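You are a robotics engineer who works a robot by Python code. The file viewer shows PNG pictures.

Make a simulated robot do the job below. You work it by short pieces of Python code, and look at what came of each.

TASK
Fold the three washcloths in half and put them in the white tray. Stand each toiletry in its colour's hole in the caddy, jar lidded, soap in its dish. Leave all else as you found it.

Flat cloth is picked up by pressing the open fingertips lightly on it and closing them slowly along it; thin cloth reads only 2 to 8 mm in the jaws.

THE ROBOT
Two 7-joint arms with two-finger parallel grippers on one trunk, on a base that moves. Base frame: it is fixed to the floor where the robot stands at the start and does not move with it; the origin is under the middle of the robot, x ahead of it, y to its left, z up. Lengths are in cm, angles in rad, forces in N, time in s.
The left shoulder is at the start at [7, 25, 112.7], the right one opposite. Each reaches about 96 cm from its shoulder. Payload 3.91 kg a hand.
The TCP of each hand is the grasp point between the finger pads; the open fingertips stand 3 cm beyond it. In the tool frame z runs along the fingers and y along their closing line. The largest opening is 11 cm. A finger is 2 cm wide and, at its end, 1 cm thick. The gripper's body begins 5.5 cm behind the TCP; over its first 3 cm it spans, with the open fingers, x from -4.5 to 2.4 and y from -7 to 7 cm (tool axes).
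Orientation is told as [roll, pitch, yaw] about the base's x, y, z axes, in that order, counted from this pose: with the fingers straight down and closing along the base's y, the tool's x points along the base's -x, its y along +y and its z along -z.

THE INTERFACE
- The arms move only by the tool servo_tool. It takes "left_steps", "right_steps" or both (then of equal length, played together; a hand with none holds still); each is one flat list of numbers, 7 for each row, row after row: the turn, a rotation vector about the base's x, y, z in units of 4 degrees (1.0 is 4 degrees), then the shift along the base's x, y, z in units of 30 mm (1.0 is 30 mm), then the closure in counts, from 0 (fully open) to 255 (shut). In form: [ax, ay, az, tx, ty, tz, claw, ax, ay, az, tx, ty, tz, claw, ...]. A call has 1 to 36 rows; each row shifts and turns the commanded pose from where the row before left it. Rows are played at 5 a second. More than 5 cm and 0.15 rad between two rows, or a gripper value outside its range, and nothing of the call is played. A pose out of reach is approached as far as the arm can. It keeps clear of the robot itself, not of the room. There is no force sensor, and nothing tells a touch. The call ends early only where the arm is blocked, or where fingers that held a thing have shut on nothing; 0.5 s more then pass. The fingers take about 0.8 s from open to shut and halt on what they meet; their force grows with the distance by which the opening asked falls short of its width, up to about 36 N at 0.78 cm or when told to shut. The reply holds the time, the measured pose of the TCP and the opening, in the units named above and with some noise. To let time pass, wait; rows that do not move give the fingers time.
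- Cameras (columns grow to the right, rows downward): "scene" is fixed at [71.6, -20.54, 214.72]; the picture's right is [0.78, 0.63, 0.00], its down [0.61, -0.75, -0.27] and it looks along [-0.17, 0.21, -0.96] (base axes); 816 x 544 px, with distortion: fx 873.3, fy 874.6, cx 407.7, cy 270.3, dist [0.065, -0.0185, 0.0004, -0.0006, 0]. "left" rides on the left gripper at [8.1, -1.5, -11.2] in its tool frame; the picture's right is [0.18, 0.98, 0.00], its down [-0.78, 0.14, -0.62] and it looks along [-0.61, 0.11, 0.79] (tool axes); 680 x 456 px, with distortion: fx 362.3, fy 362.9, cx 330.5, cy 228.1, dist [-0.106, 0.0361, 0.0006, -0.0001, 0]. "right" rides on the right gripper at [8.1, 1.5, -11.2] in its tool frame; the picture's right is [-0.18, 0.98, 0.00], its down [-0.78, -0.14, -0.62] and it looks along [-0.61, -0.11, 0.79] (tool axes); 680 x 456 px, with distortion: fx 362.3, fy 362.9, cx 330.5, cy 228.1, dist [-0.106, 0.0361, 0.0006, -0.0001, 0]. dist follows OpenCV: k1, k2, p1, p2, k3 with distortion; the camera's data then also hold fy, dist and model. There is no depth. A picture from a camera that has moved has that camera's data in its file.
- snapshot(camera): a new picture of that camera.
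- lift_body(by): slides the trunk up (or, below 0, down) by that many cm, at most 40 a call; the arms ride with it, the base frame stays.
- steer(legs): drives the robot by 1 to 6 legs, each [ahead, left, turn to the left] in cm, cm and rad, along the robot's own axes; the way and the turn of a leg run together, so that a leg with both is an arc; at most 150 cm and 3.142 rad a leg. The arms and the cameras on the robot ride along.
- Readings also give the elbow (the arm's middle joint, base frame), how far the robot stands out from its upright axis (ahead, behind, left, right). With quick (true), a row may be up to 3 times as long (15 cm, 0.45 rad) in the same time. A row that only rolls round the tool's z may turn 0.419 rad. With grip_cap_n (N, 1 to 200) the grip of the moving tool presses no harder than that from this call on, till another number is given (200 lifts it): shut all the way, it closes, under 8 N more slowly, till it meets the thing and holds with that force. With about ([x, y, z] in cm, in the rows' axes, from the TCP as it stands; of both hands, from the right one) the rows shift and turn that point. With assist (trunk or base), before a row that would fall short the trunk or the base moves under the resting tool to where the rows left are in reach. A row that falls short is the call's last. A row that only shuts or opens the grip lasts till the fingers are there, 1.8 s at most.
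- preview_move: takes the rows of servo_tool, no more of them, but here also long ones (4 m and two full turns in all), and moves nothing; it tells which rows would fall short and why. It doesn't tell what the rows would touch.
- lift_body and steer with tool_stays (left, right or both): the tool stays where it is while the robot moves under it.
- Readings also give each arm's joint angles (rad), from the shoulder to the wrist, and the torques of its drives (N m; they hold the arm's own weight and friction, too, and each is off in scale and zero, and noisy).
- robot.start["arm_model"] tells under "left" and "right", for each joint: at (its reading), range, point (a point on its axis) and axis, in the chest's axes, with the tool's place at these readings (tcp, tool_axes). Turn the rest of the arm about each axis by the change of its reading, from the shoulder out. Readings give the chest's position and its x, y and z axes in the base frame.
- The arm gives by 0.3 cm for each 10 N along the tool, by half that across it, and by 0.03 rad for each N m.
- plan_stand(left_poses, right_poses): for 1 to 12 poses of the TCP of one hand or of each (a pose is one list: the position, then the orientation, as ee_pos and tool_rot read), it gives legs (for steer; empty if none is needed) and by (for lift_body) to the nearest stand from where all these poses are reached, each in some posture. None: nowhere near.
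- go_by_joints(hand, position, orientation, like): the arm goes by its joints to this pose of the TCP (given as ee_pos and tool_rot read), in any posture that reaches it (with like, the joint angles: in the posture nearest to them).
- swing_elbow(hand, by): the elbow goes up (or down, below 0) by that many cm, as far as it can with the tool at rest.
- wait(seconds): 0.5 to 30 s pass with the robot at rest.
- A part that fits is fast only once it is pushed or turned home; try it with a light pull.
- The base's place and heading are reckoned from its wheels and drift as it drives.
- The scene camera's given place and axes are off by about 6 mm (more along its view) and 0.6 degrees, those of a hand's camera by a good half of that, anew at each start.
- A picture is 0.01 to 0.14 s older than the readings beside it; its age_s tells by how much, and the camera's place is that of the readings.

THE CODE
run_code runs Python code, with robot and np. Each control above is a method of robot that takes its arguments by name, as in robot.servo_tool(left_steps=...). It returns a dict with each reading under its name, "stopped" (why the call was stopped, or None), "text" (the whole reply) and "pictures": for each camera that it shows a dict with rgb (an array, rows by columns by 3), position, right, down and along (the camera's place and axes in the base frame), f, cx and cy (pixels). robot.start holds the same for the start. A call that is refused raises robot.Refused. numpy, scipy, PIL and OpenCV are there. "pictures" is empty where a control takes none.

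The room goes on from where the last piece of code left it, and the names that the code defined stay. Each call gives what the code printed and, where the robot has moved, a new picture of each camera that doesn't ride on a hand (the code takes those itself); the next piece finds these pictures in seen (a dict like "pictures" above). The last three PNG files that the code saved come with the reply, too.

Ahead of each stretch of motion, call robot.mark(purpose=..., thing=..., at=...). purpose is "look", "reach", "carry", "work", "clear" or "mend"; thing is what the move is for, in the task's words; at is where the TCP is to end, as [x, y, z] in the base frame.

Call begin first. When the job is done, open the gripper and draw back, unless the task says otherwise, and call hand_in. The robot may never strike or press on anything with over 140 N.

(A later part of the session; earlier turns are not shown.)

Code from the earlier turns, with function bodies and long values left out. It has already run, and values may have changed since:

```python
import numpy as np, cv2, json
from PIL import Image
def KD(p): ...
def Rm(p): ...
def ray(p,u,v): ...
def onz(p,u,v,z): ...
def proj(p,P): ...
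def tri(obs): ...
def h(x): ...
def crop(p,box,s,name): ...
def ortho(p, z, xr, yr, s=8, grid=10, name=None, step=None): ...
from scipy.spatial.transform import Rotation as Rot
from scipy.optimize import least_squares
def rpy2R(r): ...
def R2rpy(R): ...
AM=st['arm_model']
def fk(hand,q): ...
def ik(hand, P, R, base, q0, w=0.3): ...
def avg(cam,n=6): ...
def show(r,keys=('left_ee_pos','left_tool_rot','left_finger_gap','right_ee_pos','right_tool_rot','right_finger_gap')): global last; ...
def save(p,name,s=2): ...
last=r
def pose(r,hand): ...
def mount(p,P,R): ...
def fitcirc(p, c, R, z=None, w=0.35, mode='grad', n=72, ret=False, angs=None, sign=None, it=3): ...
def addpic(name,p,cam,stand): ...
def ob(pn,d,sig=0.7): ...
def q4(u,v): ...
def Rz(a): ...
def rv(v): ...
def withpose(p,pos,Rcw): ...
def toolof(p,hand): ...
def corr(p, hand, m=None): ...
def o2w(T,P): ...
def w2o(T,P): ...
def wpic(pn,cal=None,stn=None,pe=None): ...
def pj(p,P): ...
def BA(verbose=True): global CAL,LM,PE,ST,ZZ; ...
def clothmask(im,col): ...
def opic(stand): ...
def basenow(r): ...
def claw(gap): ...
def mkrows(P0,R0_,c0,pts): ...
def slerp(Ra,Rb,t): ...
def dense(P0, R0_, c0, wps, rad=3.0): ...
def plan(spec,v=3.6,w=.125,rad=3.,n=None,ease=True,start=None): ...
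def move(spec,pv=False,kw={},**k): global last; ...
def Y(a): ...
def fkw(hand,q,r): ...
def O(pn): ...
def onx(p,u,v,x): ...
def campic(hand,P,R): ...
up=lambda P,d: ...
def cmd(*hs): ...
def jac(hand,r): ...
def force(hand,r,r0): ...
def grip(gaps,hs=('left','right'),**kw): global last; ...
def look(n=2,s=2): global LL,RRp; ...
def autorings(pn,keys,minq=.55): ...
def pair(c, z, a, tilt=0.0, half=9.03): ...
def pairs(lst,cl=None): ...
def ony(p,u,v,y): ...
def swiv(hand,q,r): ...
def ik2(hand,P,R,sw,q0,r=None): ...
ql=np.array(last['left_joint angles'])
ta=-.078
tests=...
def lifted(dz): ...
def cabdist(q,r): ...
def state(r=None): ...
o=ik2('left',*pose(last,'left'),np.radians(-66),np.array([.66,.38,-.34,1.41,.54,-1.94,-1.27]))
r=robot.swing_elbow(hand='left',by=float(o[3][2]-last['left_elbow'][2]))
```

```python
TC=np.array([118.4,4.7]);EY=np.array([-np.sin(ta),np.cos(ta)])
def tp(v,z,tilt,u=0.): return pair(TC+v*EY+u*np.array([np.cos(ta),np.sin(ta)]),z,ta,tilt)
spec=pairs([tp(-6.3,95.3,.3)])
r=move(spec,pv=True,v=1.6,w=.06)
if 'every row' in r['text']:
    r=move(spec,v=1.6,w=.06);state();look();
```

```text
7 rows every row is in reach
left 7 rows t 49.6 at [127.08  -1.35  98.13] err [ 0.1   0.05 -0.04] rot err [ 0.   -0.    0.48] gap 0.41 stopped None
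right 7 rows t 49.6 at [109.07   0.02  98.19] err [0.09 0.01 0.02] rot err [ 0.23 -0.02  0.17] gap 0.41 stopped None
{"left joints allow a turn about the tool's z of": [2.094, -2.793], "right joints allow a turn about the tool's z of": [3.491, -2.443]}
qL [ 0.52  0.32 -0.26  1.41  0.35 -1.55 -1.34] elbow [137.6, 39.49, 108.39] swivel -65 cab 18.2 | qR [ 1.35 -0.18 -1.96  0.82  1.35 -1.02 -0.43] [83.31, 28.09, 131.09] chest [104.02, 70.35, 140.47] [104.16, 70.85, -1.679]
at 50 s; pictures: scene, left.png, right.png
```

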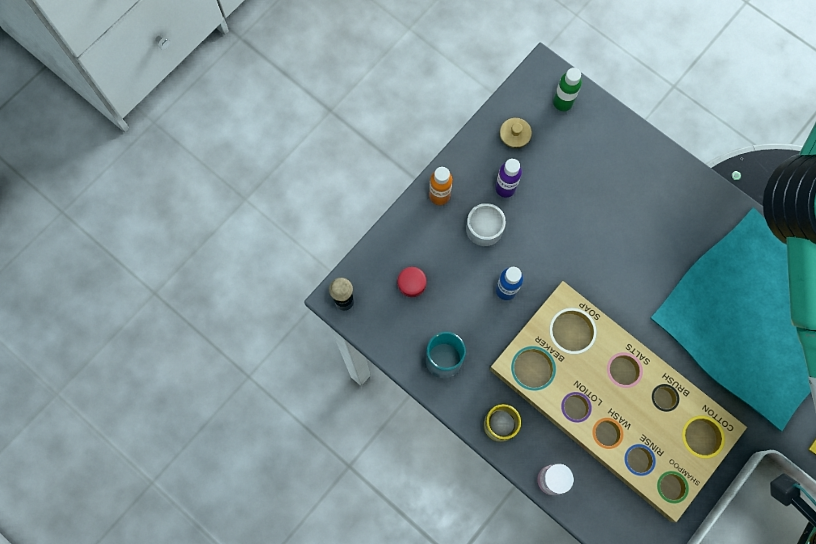

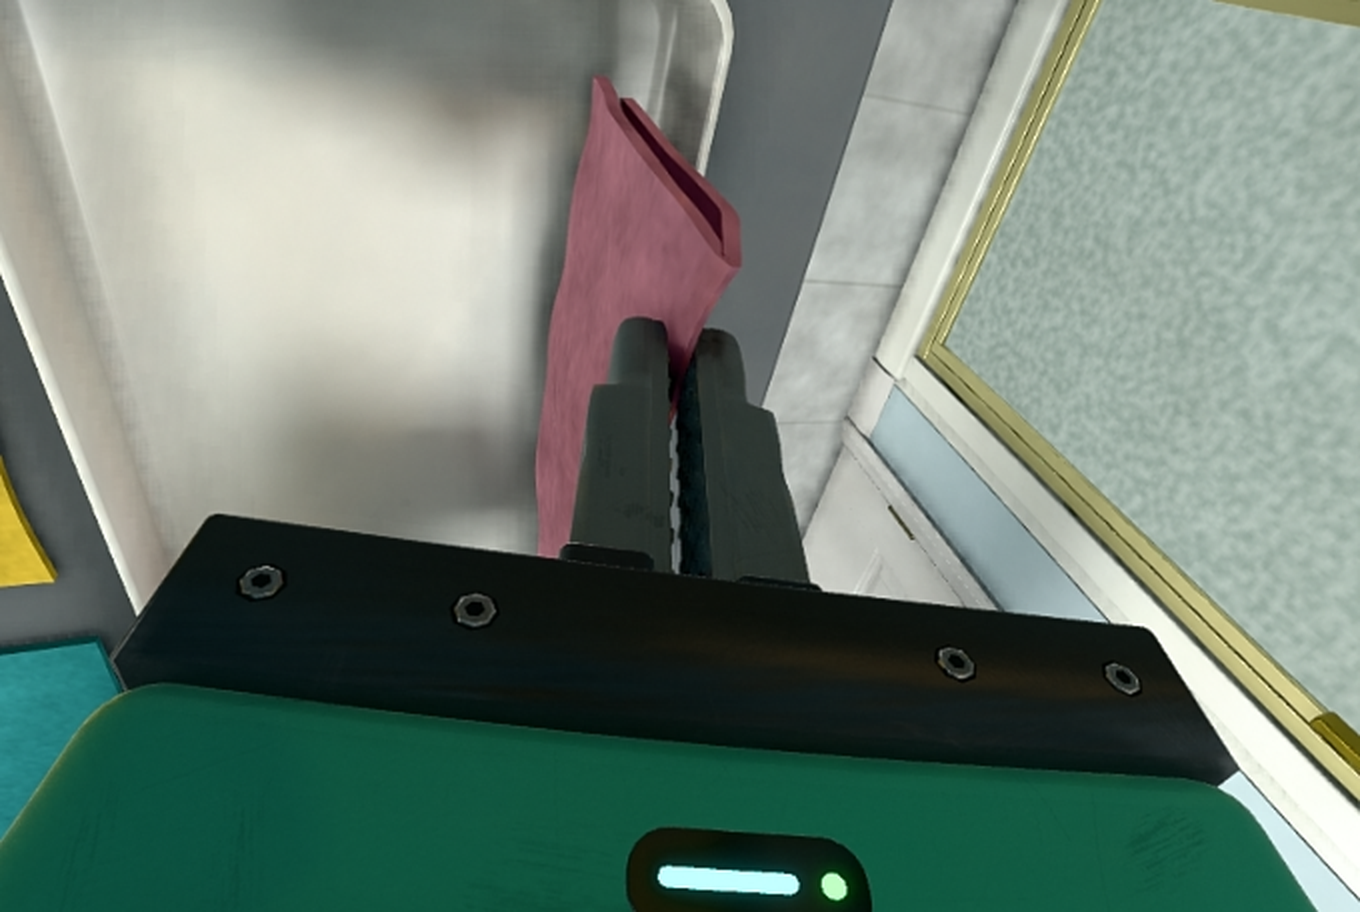

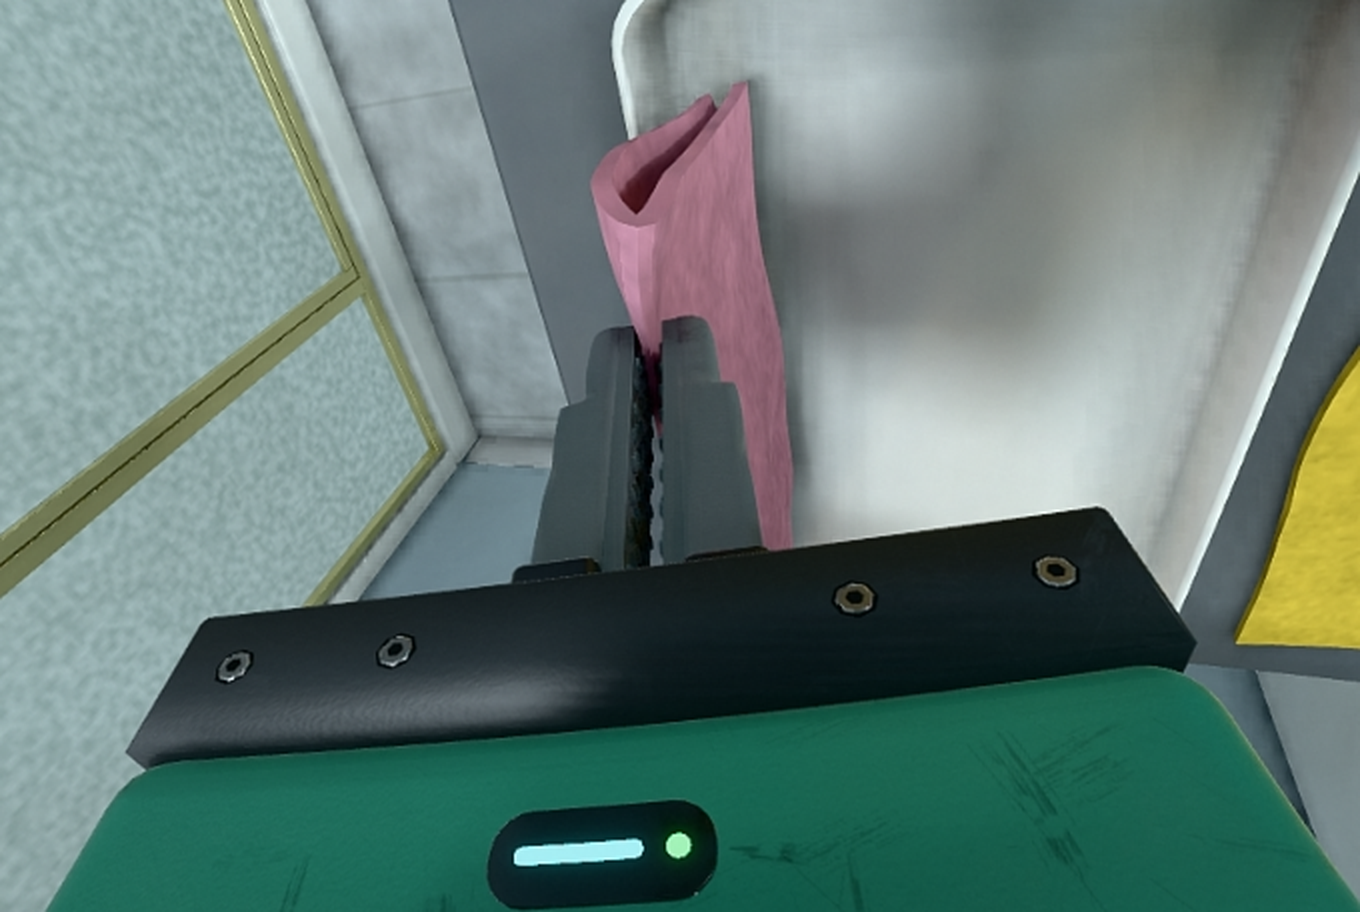

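```python
spec=pairs([tp(-4.6,93.3,.3),tp(0.2,89,.32),tp(5.3,83.9,.35)])
r=move(spec,v=1.3,start=cmd('left','right'));state();look();
```

```text
left 14 rows t 54.3 at [127.96  10.38  86.73] err [0.06 0.07 0.01] rot err [0.1  0.51 0.14] gap 0.41 stopped None
right 14 rows t 54.3 at [109.87  11.82  86.76] err [-0.02  0.11  0.04] rot err [0.24 0.1  0.23] gap 0.41 stopped None
{"left joints allow a turn about the tool's z of": [3.142, -1.92], "right joints allow a turn about the tool's z of": [3.665, -3.142]}
qL [ 0.15  0.35 -0.25  1.59  0.29 -1.31 -1.29] elbow [140.38, 52.3, 103.61] swivel -62 cab 14.5 | qR [ 1.22 -0.15 -2.15  1.09  1.04 -0.93  0.03] [81.99, 29.49, 126.2] chest [104.01, 70.46, 140.61] [104.16, 70.85, -1.679]
at 54 s; pictures: scene, left.png, right.png
```

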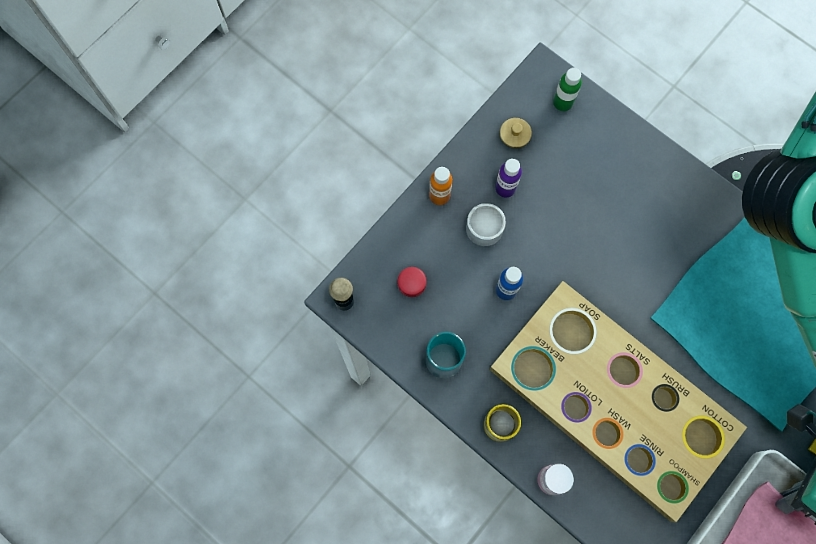

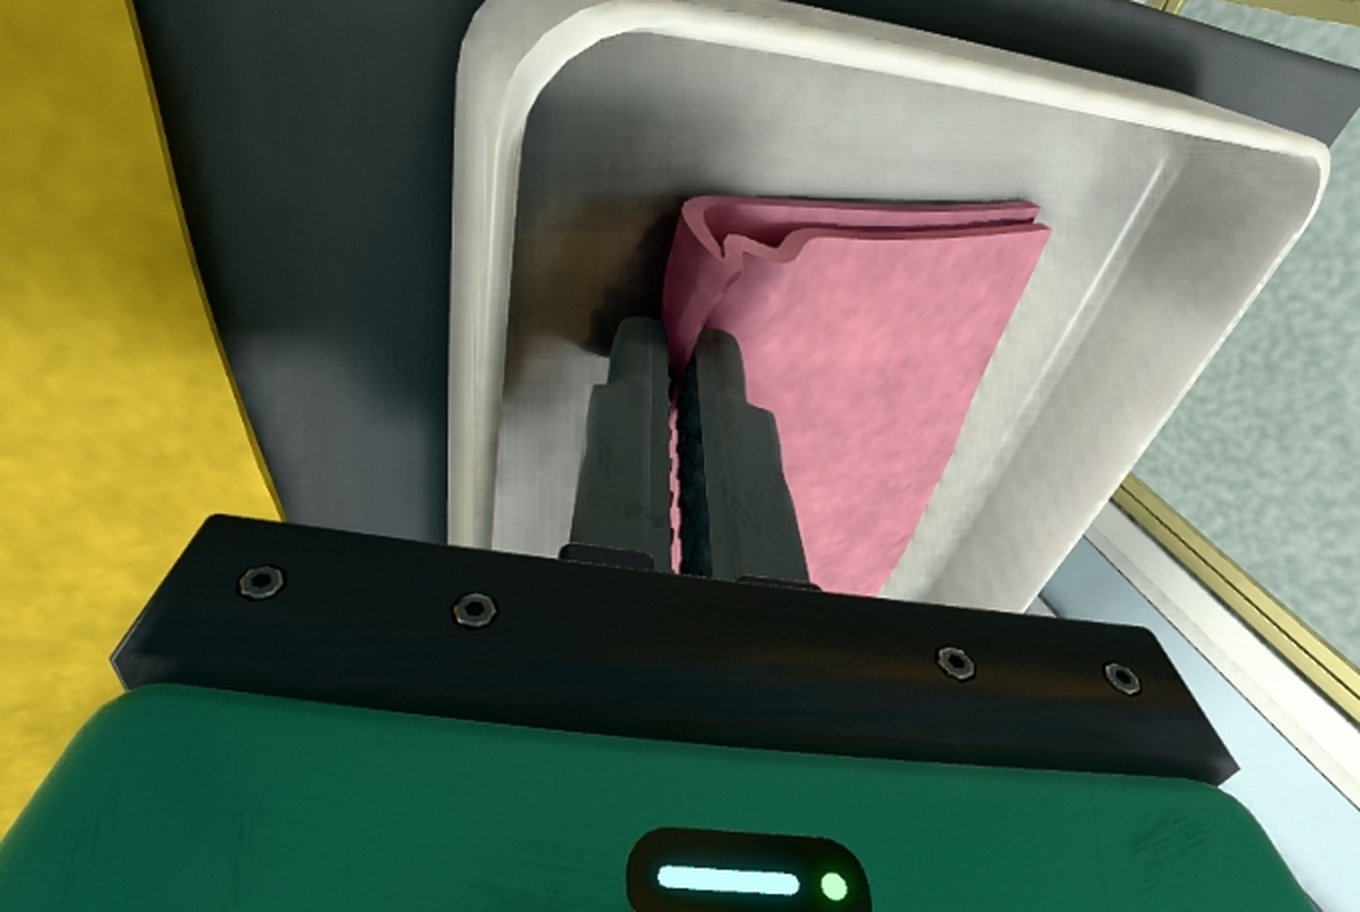

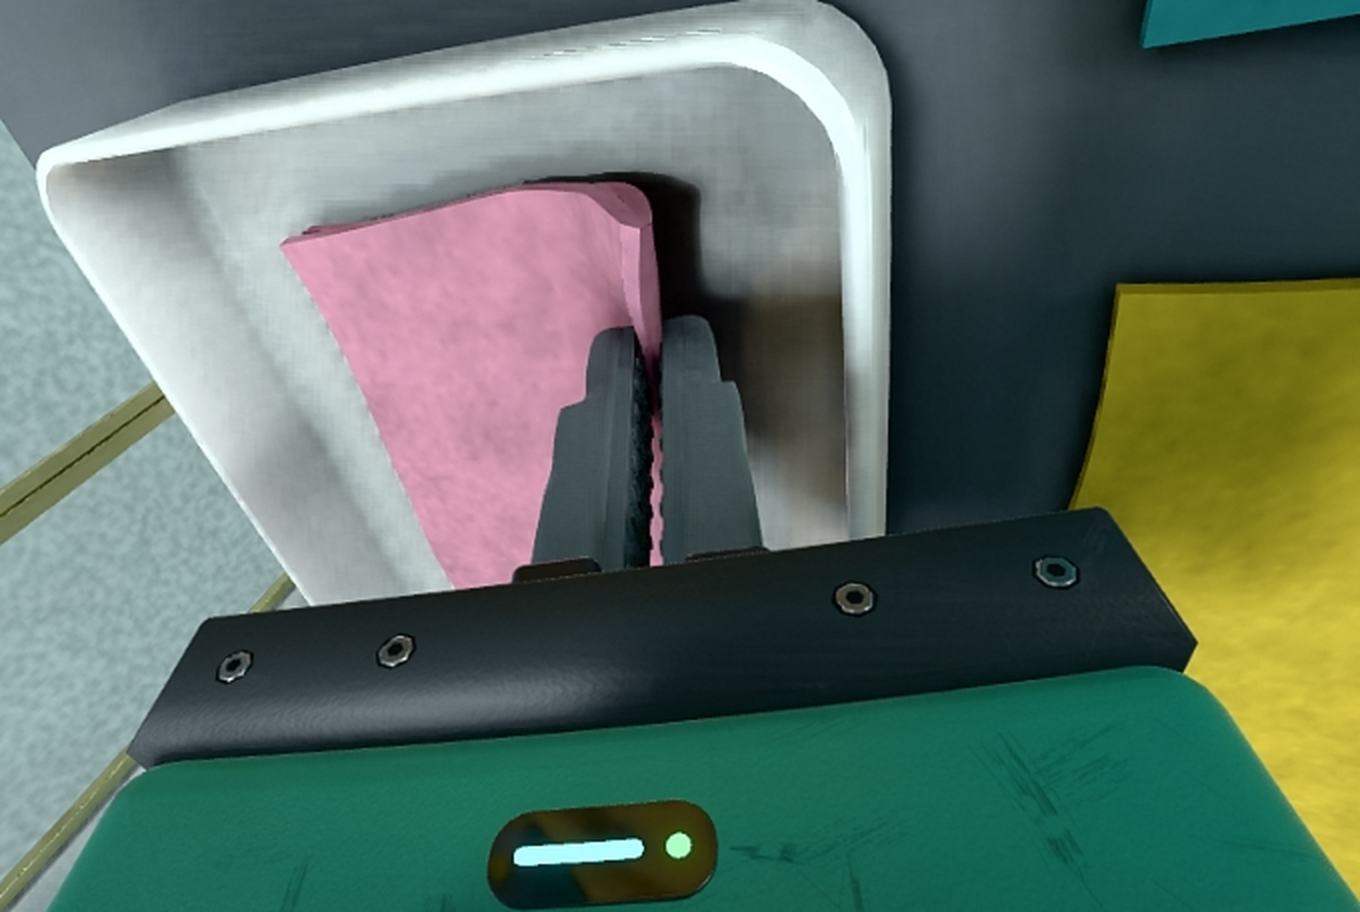

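```python
robot.mark(purpose='clear',thing='pink washcloth',at=[128,13,95])
r=grip([2.0])
spec=pairs([tp(5.5,87.5,.33),tp(8,93,.15)],[claw(2),claw(5)])
r=move(spec,v=[1.5,2.5],start=cmd('left','right'));state();look();
addpic('L8',LL,'left',2);addpic('R8',RRp,'right',2)
Image.fromarray(np.hstack([ortho(O(q),82.6,(98,140),(-12,46),18,grid=2) for q in('L8','R8')])).save('b.png')
```

```text
left t 54.9 at [127.97, 10.42, 86.7] gap 2.0 stopped None
right t 54.9 at [109.87, 11.81, 86.72] gap 2.0 stopped None
left 7 rows t 56.8 at [128.07  12.53  96.  ] err [0.01 0.11 0.03] rot err [-0.1   0.18  0.37] gap 5.01 stopped None
right 7 rows t 56.8 at [110.09  13.92  95.97] err [0.03 0.09 0.  ] rot err [ 0.29 -0.02  0.17] gap 5.06 stopped None
{"left joints allow a turn about the tool's z of": [2.269, -2.094], "right joints allow a turn about the tool's z of": [3.665, -2.793]}
qL [ 0.24  0.38 -0.22  1.76  0.39 -1.75 -1.26] elbow [141.1, 49.0, 104.82] swivel -63 cab 13.5 | qR [ 1.36 -0.07 -2.01  1.27  1.32 -1.09 -0.12] [78.8, 27.71, 131.5] chest [104.0, 70.44, 140.57] [104.16, 70.85, -1.679]
at 57 s; pictures: scene, left.png, right.png, b.png
```

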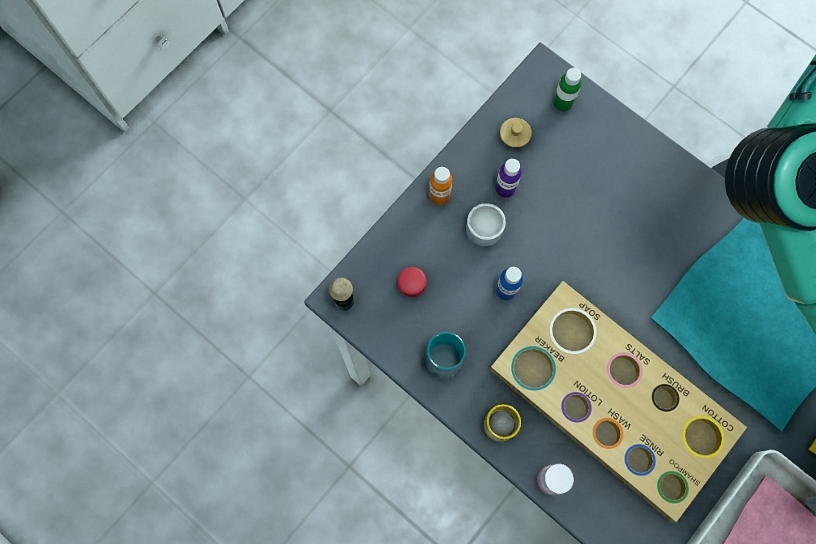

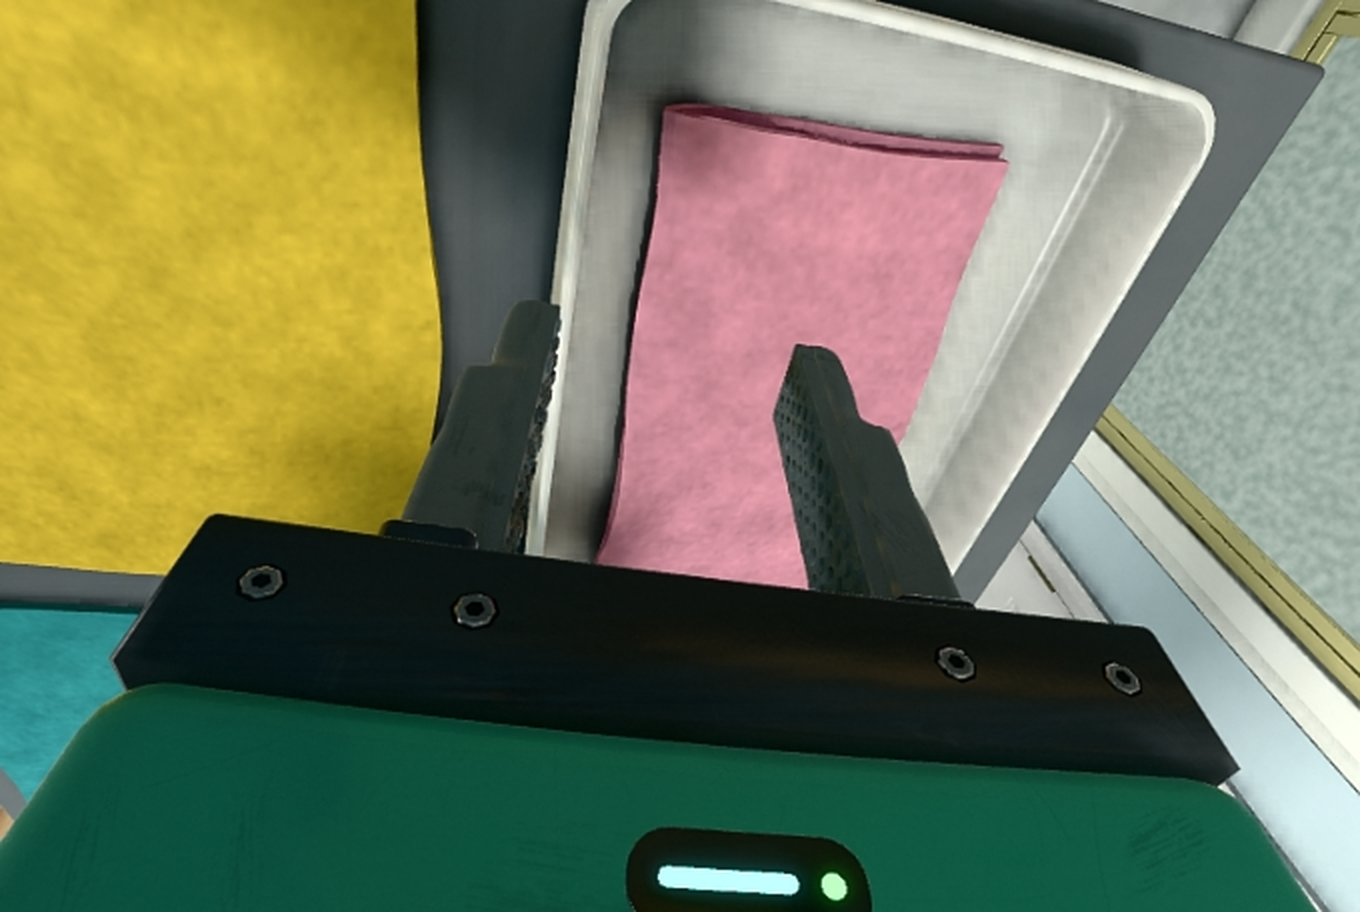

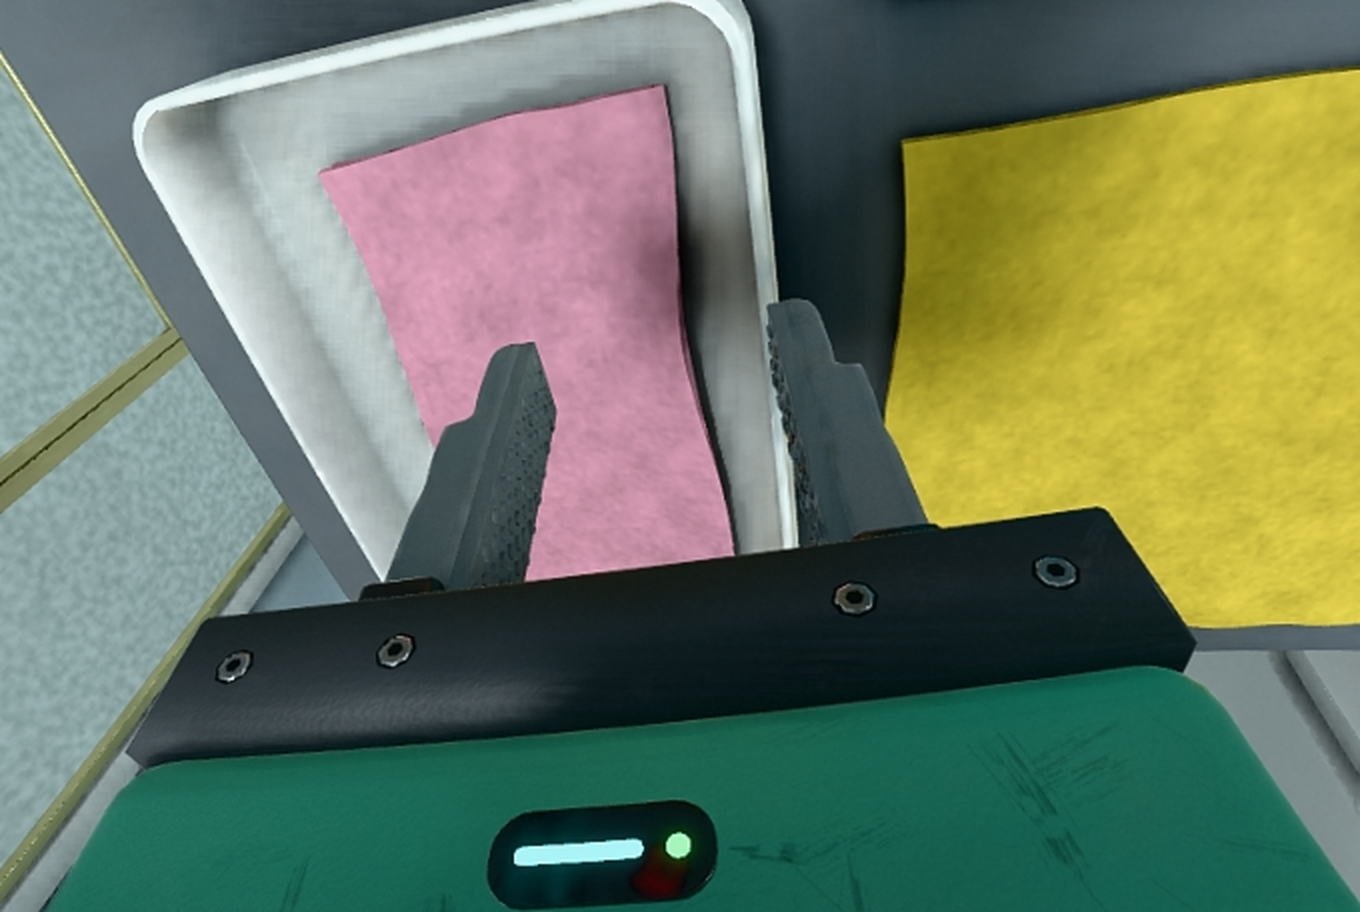

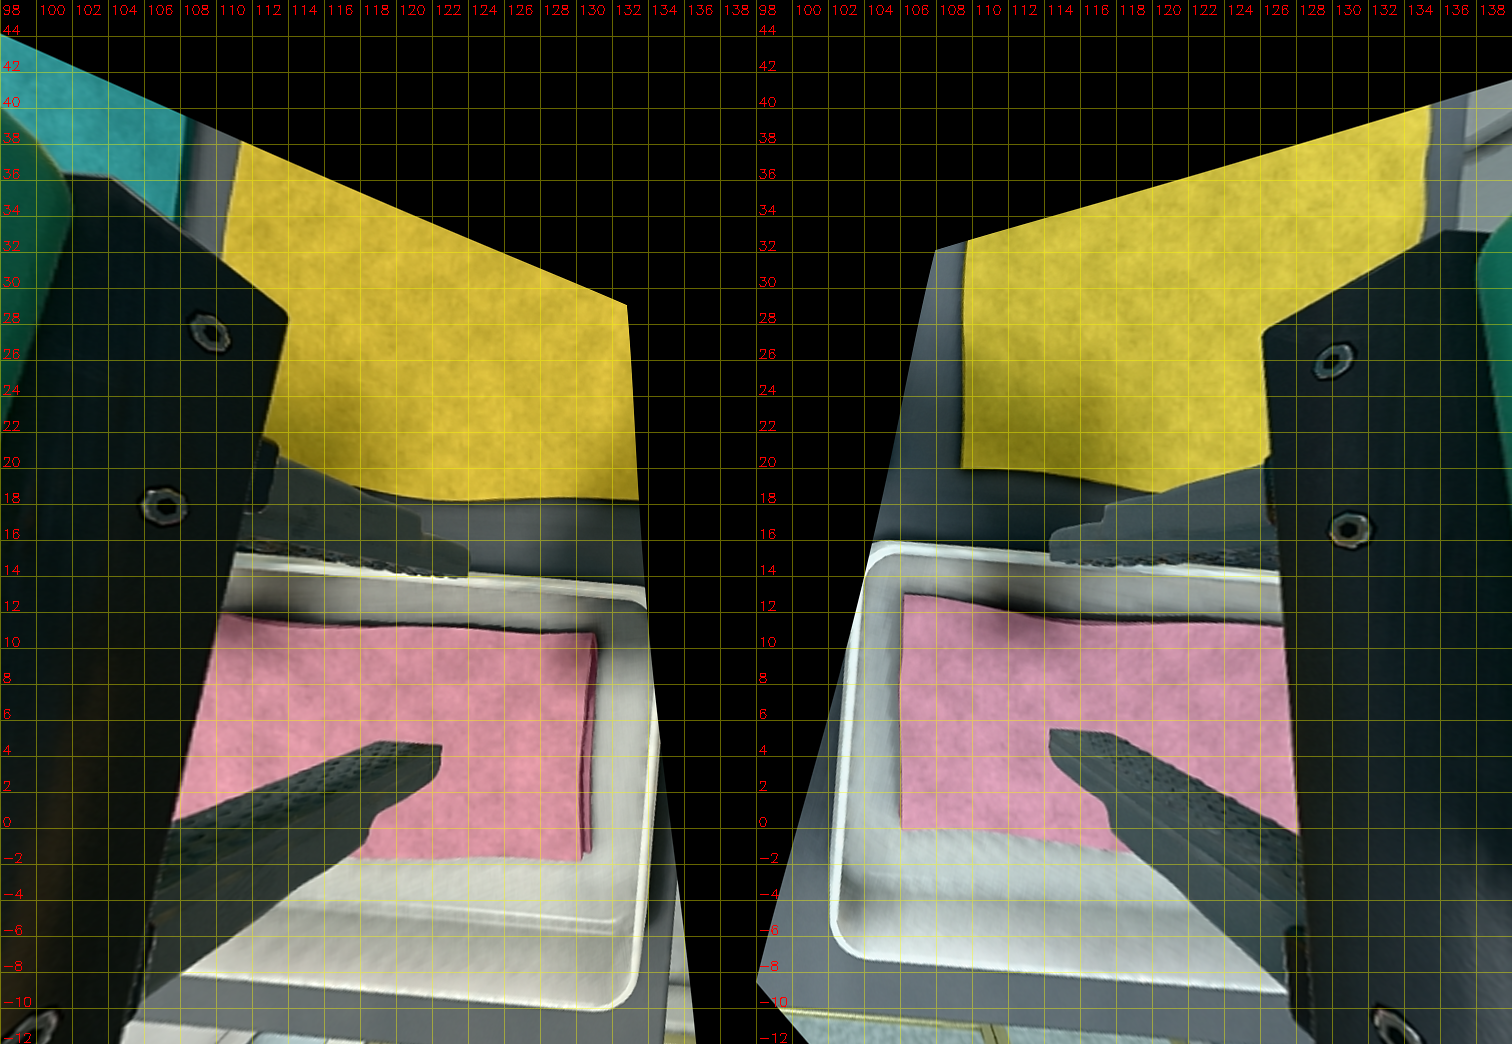

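```python
def sim(hand,q,poses,r=None,verbose=True):
    r=dict(r or last);q=np.array(q,float);rg=np.array(AM[hand]['range']);P0,R0_,_=fkw(hand,q,r);out=[]
    for P1,R1_ in poses:
        worst=99
        for t in np.linspace(0,1,13)[1:]:
            Pt=P0+t*(P1-P0);Rt=slerp(R0_,R1_,t)
            for it in range(3):
                r[hand+'_joint angles']=q;J=jac(hand,r);P,R,_=fkw(hand,q,r);e=np.r_[(Pt-P)/100,Rot.from_matrix(Rt@R.T).as_rotvec()]
                dq=np.linalg.pinv(J,1e-4)@e;bad=((q+dq)<rg[:,0]+.03)|((q+dq)>rg[:,1]-.03)
                if bad.any(): J[:,bad]=0;dq=np.linalg.pinv(J,1e-4)@e
                q=q+dq
            if hand=='left':worst=min(worst,cabdist(q,r))
        P0,R0_=P1,R1_
        if verbose:print(hand,P1,'q',q,'sw',round(np.degrees(swiv(hand,q,r)[0])),'elbow',swiv(hand,q,r)[1],'cab',worst)
    return q
print('check');sim('left',[0.52,0.32,-0.26,1.41,0.35,-1.55,-1.34],[p['left'] for p in(tp(5.3,83.9,.35),tp(8,93,.15))])
YC=(122.4,31.55);ya=-.07
path=[pair((121,25),89,ya,0.03),pair(YC,83.4,ya),pair(YC,82.2,ya),pair((122.3,30.5),90,ya,.15),pair((121.8,27),97,ya,.3),pair((120.8,18),100.5,ya,.3),tp(0,100,.3),tp(-6.3,96,.3)]
for hd in('left','right'):sim(hd,last[hd+'_joint angles'],[p[hd] for p in path])
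```

```text
check
left [127.9   10.31  86.72] q [ 0.16  0.35 -0.26  1.58  0.28 -1.31 -1.29] sw -62 elbow [140.39  51.85 103.66] cab 14.5
left [128.06  12.42  95.97] q [ 0.25  0.38 -0.23  1.74  0.4  -1.74 -1.26] sw -62 elbow [141.33  48.53 105.  ] cab 13.3
left [130.01  24.46  92.  ] q [-0.03  0.43 -0.18  1.94  0.42 -1.78 -1.22] sw -59 elbow [144.17  58.57 104.03] cab 11.2
left [131.41  30.92  86.4 ] q [-0.22  0.44 -0.16  1.95  0.39 -1.64 -1.23] sw -55 elbow [145.48  65.19 104.76] cab 10.3
left [131.41  30.92  85.2 ] q [-0.22  0.44 -0.17  1.92  0.38 -1.61 -1.24] sw -55 elbow [145.27  65.28 104.67] cab 10.3
left [131.34  30.32  92.97] q [-0.26  0.47 -0.11  2.15  0.38 -1.65 -1.2 ] sw -54 elbow [146.73  66.37 105.55] cab 9.2
left [130.87  27.25  99.87] q [-0.19  0.49 -0.07  2.27  0.38 -1.69 -1.18] sw -56 elbow [146.98  63.96 105.41] cab 8.7
left [129.87  18.25 103.37] q [ 0.1   0.46 -0.13  2.1   0.42 -1.8  -1.2 ] sw -60 elbow [144.83  53.67 105.03] cab 8.8
left [127.47   4.88 102.87] q [ 0.42  0.37 -0.24  1.68  0.39 -1.71 -1.28] sw -63 elbow [140.29  42.6  107.31] cab 10.4
left [126.98  -1.4   98.87] q [ 0.54  0.32 -0.28  1.39  0.36 -1.55 -1.34] sw -64 elbow [137.83  38.81 108.87] cab 14.9
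right [112.    25.72  92.  ] q [ 1.28 -0.08 -2.06  1.45  1.27 -1.1   0.08] sw 10 elbow [ 79.38  28.44 128.37] cab 99
right [113.39  32.18  86.4 ] q [ 1.17 -0.13 -2.13  1.45  1.18 -1.06  0.19] sw 7 elbow [ 81.47  30.2  124.11] cab 99
right [113.39  32.18  85.2 ] q [ 1.15 -0.14 -2.14  1.42  1.17 -1.05  0.18] sw 6 elbow [ 81.73  30.57 123.38] cab 99
right [113.32  31.58  92.97] q [ 1.29 -0.13 -2.11  1.63  1.07 -1.16  0.38] sw 9 elbow [ 81.18  28.4  128.8 ] cab 99
right [112.85  28.52  99.87] q [ 1.43 -0.12 -2.06  1.74  1.03 -1.25  0.45] sw 13 elbow [ 80.58  27.12 134.05] cab 99
right [111.85  19.52 103.37] q [ 1.5  -0.07 -2.    1.59  1.16 -1.19  0.21] sw 15 elbow [ 78.53  26.7  136.8 ] cab 99
right [109.47   6.29 102.87] q [ 1.46 -0.08 -1.97  1.19  1.29 -1.1  -0.18] sw 15 elbow [ 79.19  26.87 135.34] cab 99
right [108.98   0.01  98.87] q [ 1.35 -0.19 -1.95  0.81  1.35 -1.03 -0.44] sw 13 elbow [ 83.49  27.99 131.17] cab 99
at 57 s; pictures: none, as the robot has not moved
```

```python
o=ik2('left',*pose(last,'left'),np.radians(-78),np.array(last['left_joint angles']));o0=swiv('left',np.array(last['left_joint angles']),last);print(o,o0)
sim('left',o[0],[p['left'] for p in path])
robot.mark(purpose='reach',thing='yellow washcloth',at=[131.4,30.9,85])
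r=robot.swing_elbow(hand='left',by=float(o[3][2]-o0[1][2]));show(r);state()
q=sim('left',last['left_joint angles'],[p['left'] for p in path[:2]])
if cabdist(q,last)>12:
    spec=pairs([pair((121.5,27),89,ya,0.02),pair(YC,83.6,ya)])
    r=move(spec,v=[3,1.8]);state();r0=r;look();
    addpic('L9',LL,'left',2);addpic('R9',RRp,'right',2)
```

```text
(array([ 0.22,  0.18, -0.03,  1.75,  0.18, -1.81, -1.47]), 0.0, -78, array([133.97,  49.94, 102.62])) (np.float64(-1.091173127572034), array([141.17,  48.86, 104.83]))
left [130.01  24.46  92.  ] q [-0.05  0.2   0.01  1.94  0.21 -1.86 -1.47] sw -75 elbow [135.87  60.32 101.33] cab 19.6
left [131.41  30.92  86.4 ] q [-0.23  0.2   0.03  1.95  0.2  -1.72 -1.49] sw -72 elbow [136.74  67.43 102.  ] cab 19.2
left [131.41  30.92  85.2 ] q [-0.24  0.2   0.02  1.92  0.2  -1.68 -1.49] sw -72 elbow [136.64  67.53 101.99] cab 19.2
left [131.34  30.32  92.97] q [-0.26  0.21  0.06  2.15  0.21 -1.73 -1.47] sw -72 elbow [137.21  68.52 102.3 ] cab 18.8
left [130.87  27.25  99.87] q [-0.19  0.21  0.08  2.27  0.22 -1.78 -1.46] sw -74 elbow [137.2   65.67 101.86] cab 18.6
left [129.87  18.25 103.37] q [ 0.09  0.22  0.03  2.1   0.22 -1.88 -1.45] sw -76 elbow [136.19  54.74 101.92] cab 18.6
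left [127.47   4.88 102.87] q [ 0.4   0.19 -0.05  1.68  0.19 -1.77 -1.48] sw -78 elbow [133.59  43.46 105.12] cab 19.0
left [126.98  -1.4   98.87] q [ 0.51  0.17 -0.07  1.39  0.17 -1.59 -1.5 ] sw -79 elbow [132.34  39.57 107.16] cab 21.2
stopped: None | t 57.8 | left_ee_pos=[128.1, 12.49, 95.96] left_tool_rot=[0.152, -0.003, 3.07] left_finger_gap=5.01 right_ee_pos=[110.14, 13.92, 95.96] right_tool_rot=[-0.145, 0.002, -0.075] right_finger_gap=5.06
qL [ 0.22  0.21 -0.05  1.76  0.21 -1.81 -1.45] elbow [134.88, 50.1, 102.79] swivel -76 cab 19.8 | qR [ 1.36 -0.07 -2.01  1.27  1.32 -1.09 -0.12] [78.8, 27.71, 131.5] chest [104.01, 70.45, 140.55] [104.16, 70.85, -1.679]
left [130.01  24.46  92.  ] q [-0.05  0.23 -0.01  1.94  0.23 -1.85 -1.44] sw -73 elbow [136.94  60.19 101.53] cab 18.5
left [131.41  30.92  86.4 ] q [-0.23  0.23  0.01  1.95  0.23 -1.71 -1.45] sw -70 elbow [137.87  67.26 102.22] cab 18.1
left 10 rows t 60.3 at [131.31  30.94  86.63] err [-0.1   0.02  0.03] rot err [-0.15  0.3  -0.21] gap 5.01 stopped None
right 10 rows t 60.3 at [113.26  32.22  86.6 ] err [-0.13  0.04  0.  ] rot err [-0.29 -0.09  0.11] gap 5.06 stopped None
{"left joints allow a turn about the tool's z of": [2.269, -1.222], "right joints allow a turn about the tool's z of": [3.491, -3.316]}
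qL [-0.24  0.23  0.01  1.97  0.23 -1.71 -1.46] elbow [137.8, 67.58, 102.31] swivel -70 cab 18.1 | qR [ 1.18 -0.13 -2.13  1.47  1.17 -1.06  0.21] [81.2, 30.2, 124.39] chest [104.0, 70.59, 140.56] [104.16, 70.85, -1.679]
at 60 s; pictures: scene, left.png, right.png
```

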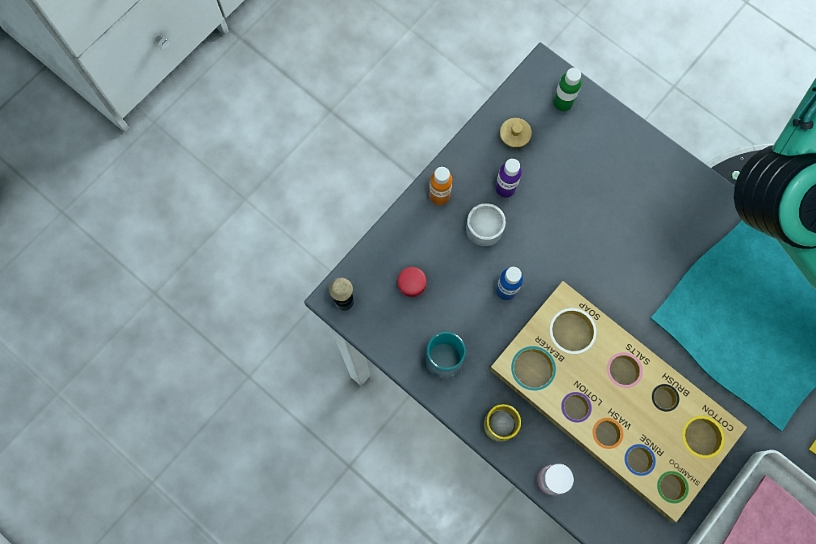

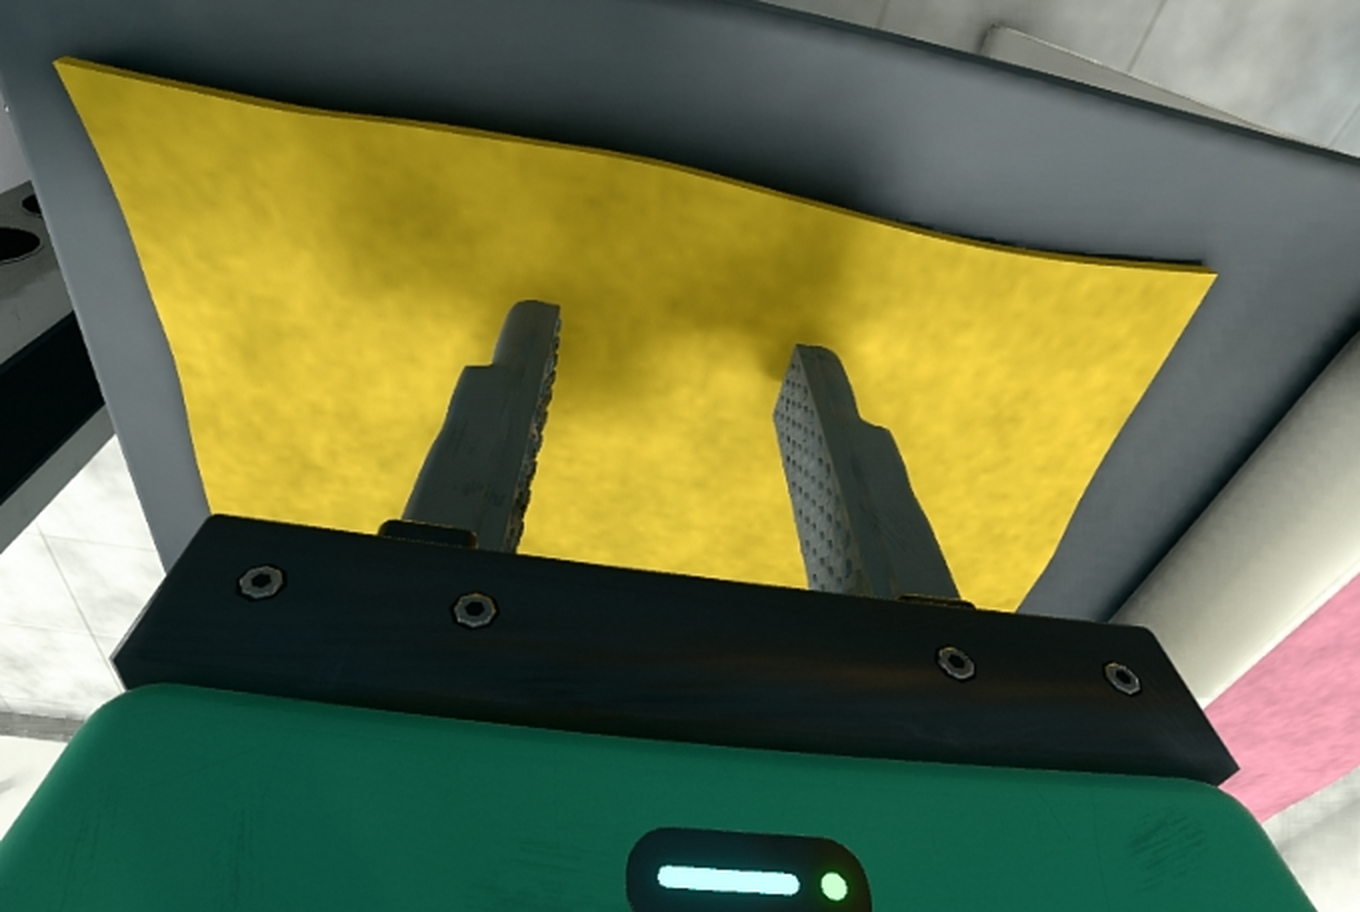

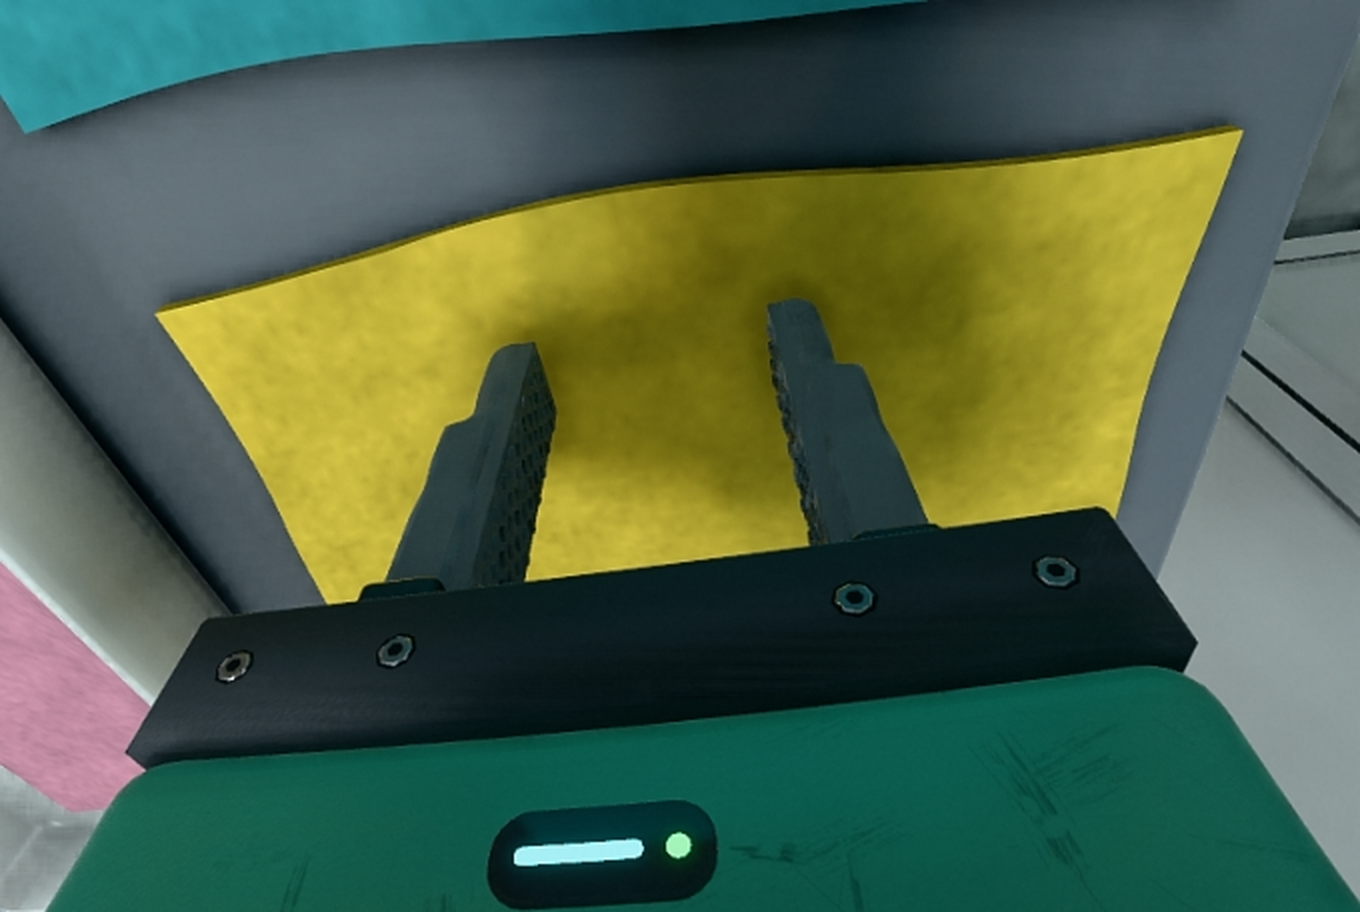

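```python
def clothinfo(p,hd,col,corners,z=82.2):
    q=corr(p,hd);P,R=toolof(p,hd)
    a,b=[onz(q,h(u),h(v),z) for u,v in corners];d=np.linalg.norm(a-b);H=q['position'][2]-z
    zc=q['position'][2]-H*25.25/d
    xr_,yr_=(P[0]-8,P[0]+8),(P[1]-16,P[1]+16);im=ortho(q,zc,xr_,yr_,20,grid=0)
    hs=cv2.cvtColor(im,cv2.COLOR_RGB2HSV).astype(int)
    m={'yellow':(hs[...,0]>18)&(hs[...,0]<36)&(hs[...,1]>130)&(hs[...,2]>60),'teal':(hs[...,0]>82)&(hs[...,0]<101)&(hs[...,1]>125)&(hs[...,2]>50)}[col]
    m=cv2.morphologyEx(m.astype('u1'),cv2.MORPH_OPEN,np.ones((7,7)))>0
    yy=yr_[1]-np.nonzero(m[:,157:163].all(1))[0]/20
    print(hd,'tcp',P,'corners',a,b,'len',round(d,2),'cloth z',round(zc,2),'edges',yy.min(),yy.max(),'mid',(yy.min()+yy.max())/2)
    return zc,(yy.min()+yy.max())/2
zl,yl=clothinfo(LL,'left','yellow',[(52,62),(1218,273)])
zr,yr_=clothinfo(RRp,'right','yellow',[(1244,130),(155,314)])
```

```text
left tcp [131.29  30.83  86.72] corners [136.14  43.62  82.2 ] [134.26  18.23  82.2 ] len 25.45 cloth z 82.32 edges 18.531077823661743 43.03107782366175 mid 30.781077823661747
right tcp [113.24  32.06  86.57] corners [111.4  45.3  82.2] [109.61  20.18  82.2 ] len 25.18 cloth z 82.16 edges 20.114740342461563 44.91474034246156 mid 32.514740342461565
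at 60 s; pictures: none, as the robot has not moved
```

```python
def press_and_pinch(PLt,PRt,a,thing):
    global r0
    r0=last;ok=True
    r=move({'left':[(PLt,Y(np.pi+a))],'right':[(PRt,Y(a))]},v=.6)
    f={hd:force(hd,r,r0)[2] for hd in('left','right')};print(f)
    return f
f=press_and_pinch([131.4,30.85,85.1],[113.35,32.55,85.0],-.085,'yellow')
if all(4<v<16 for v in f.values()):
    robot.mark(purpose='work',thing='yellow washcloth',at=[131.4,30.85,85.3])
    r=grip([3.9,2.8,1.7,0]);look(1,1.5)
```

```text
left 4 rows t 61.3 at [131.45  30.86  85.39] err [0.05 0.01 0.29] rot err [0.12 0.1  0.31] gap 5.01 stopped None
right 4 rows t 61.3 at [113.37  32.48  85.29] err [ 0.02 -0.07  0.29] rot err [-0.4   0.03 -0.11] gap 5.04 stopped None
{"left joints allow a turn about the tool's z of": [2.269, -1.222], "right joints allow a turn about the tool's z of": [3.491, -3.316]}
{'left': np.float64(8.010959143638178), 'right': np.float64(8.560309166163936)}
left t 67.7 at [131.46, 30.79, 85.38] gap 0.78 stopped None
right t 67.7 at [113.42, 32.55, 85.27] gap 0.46 stopped None
at 68 s; pictures: scene, left.png, right.png
```

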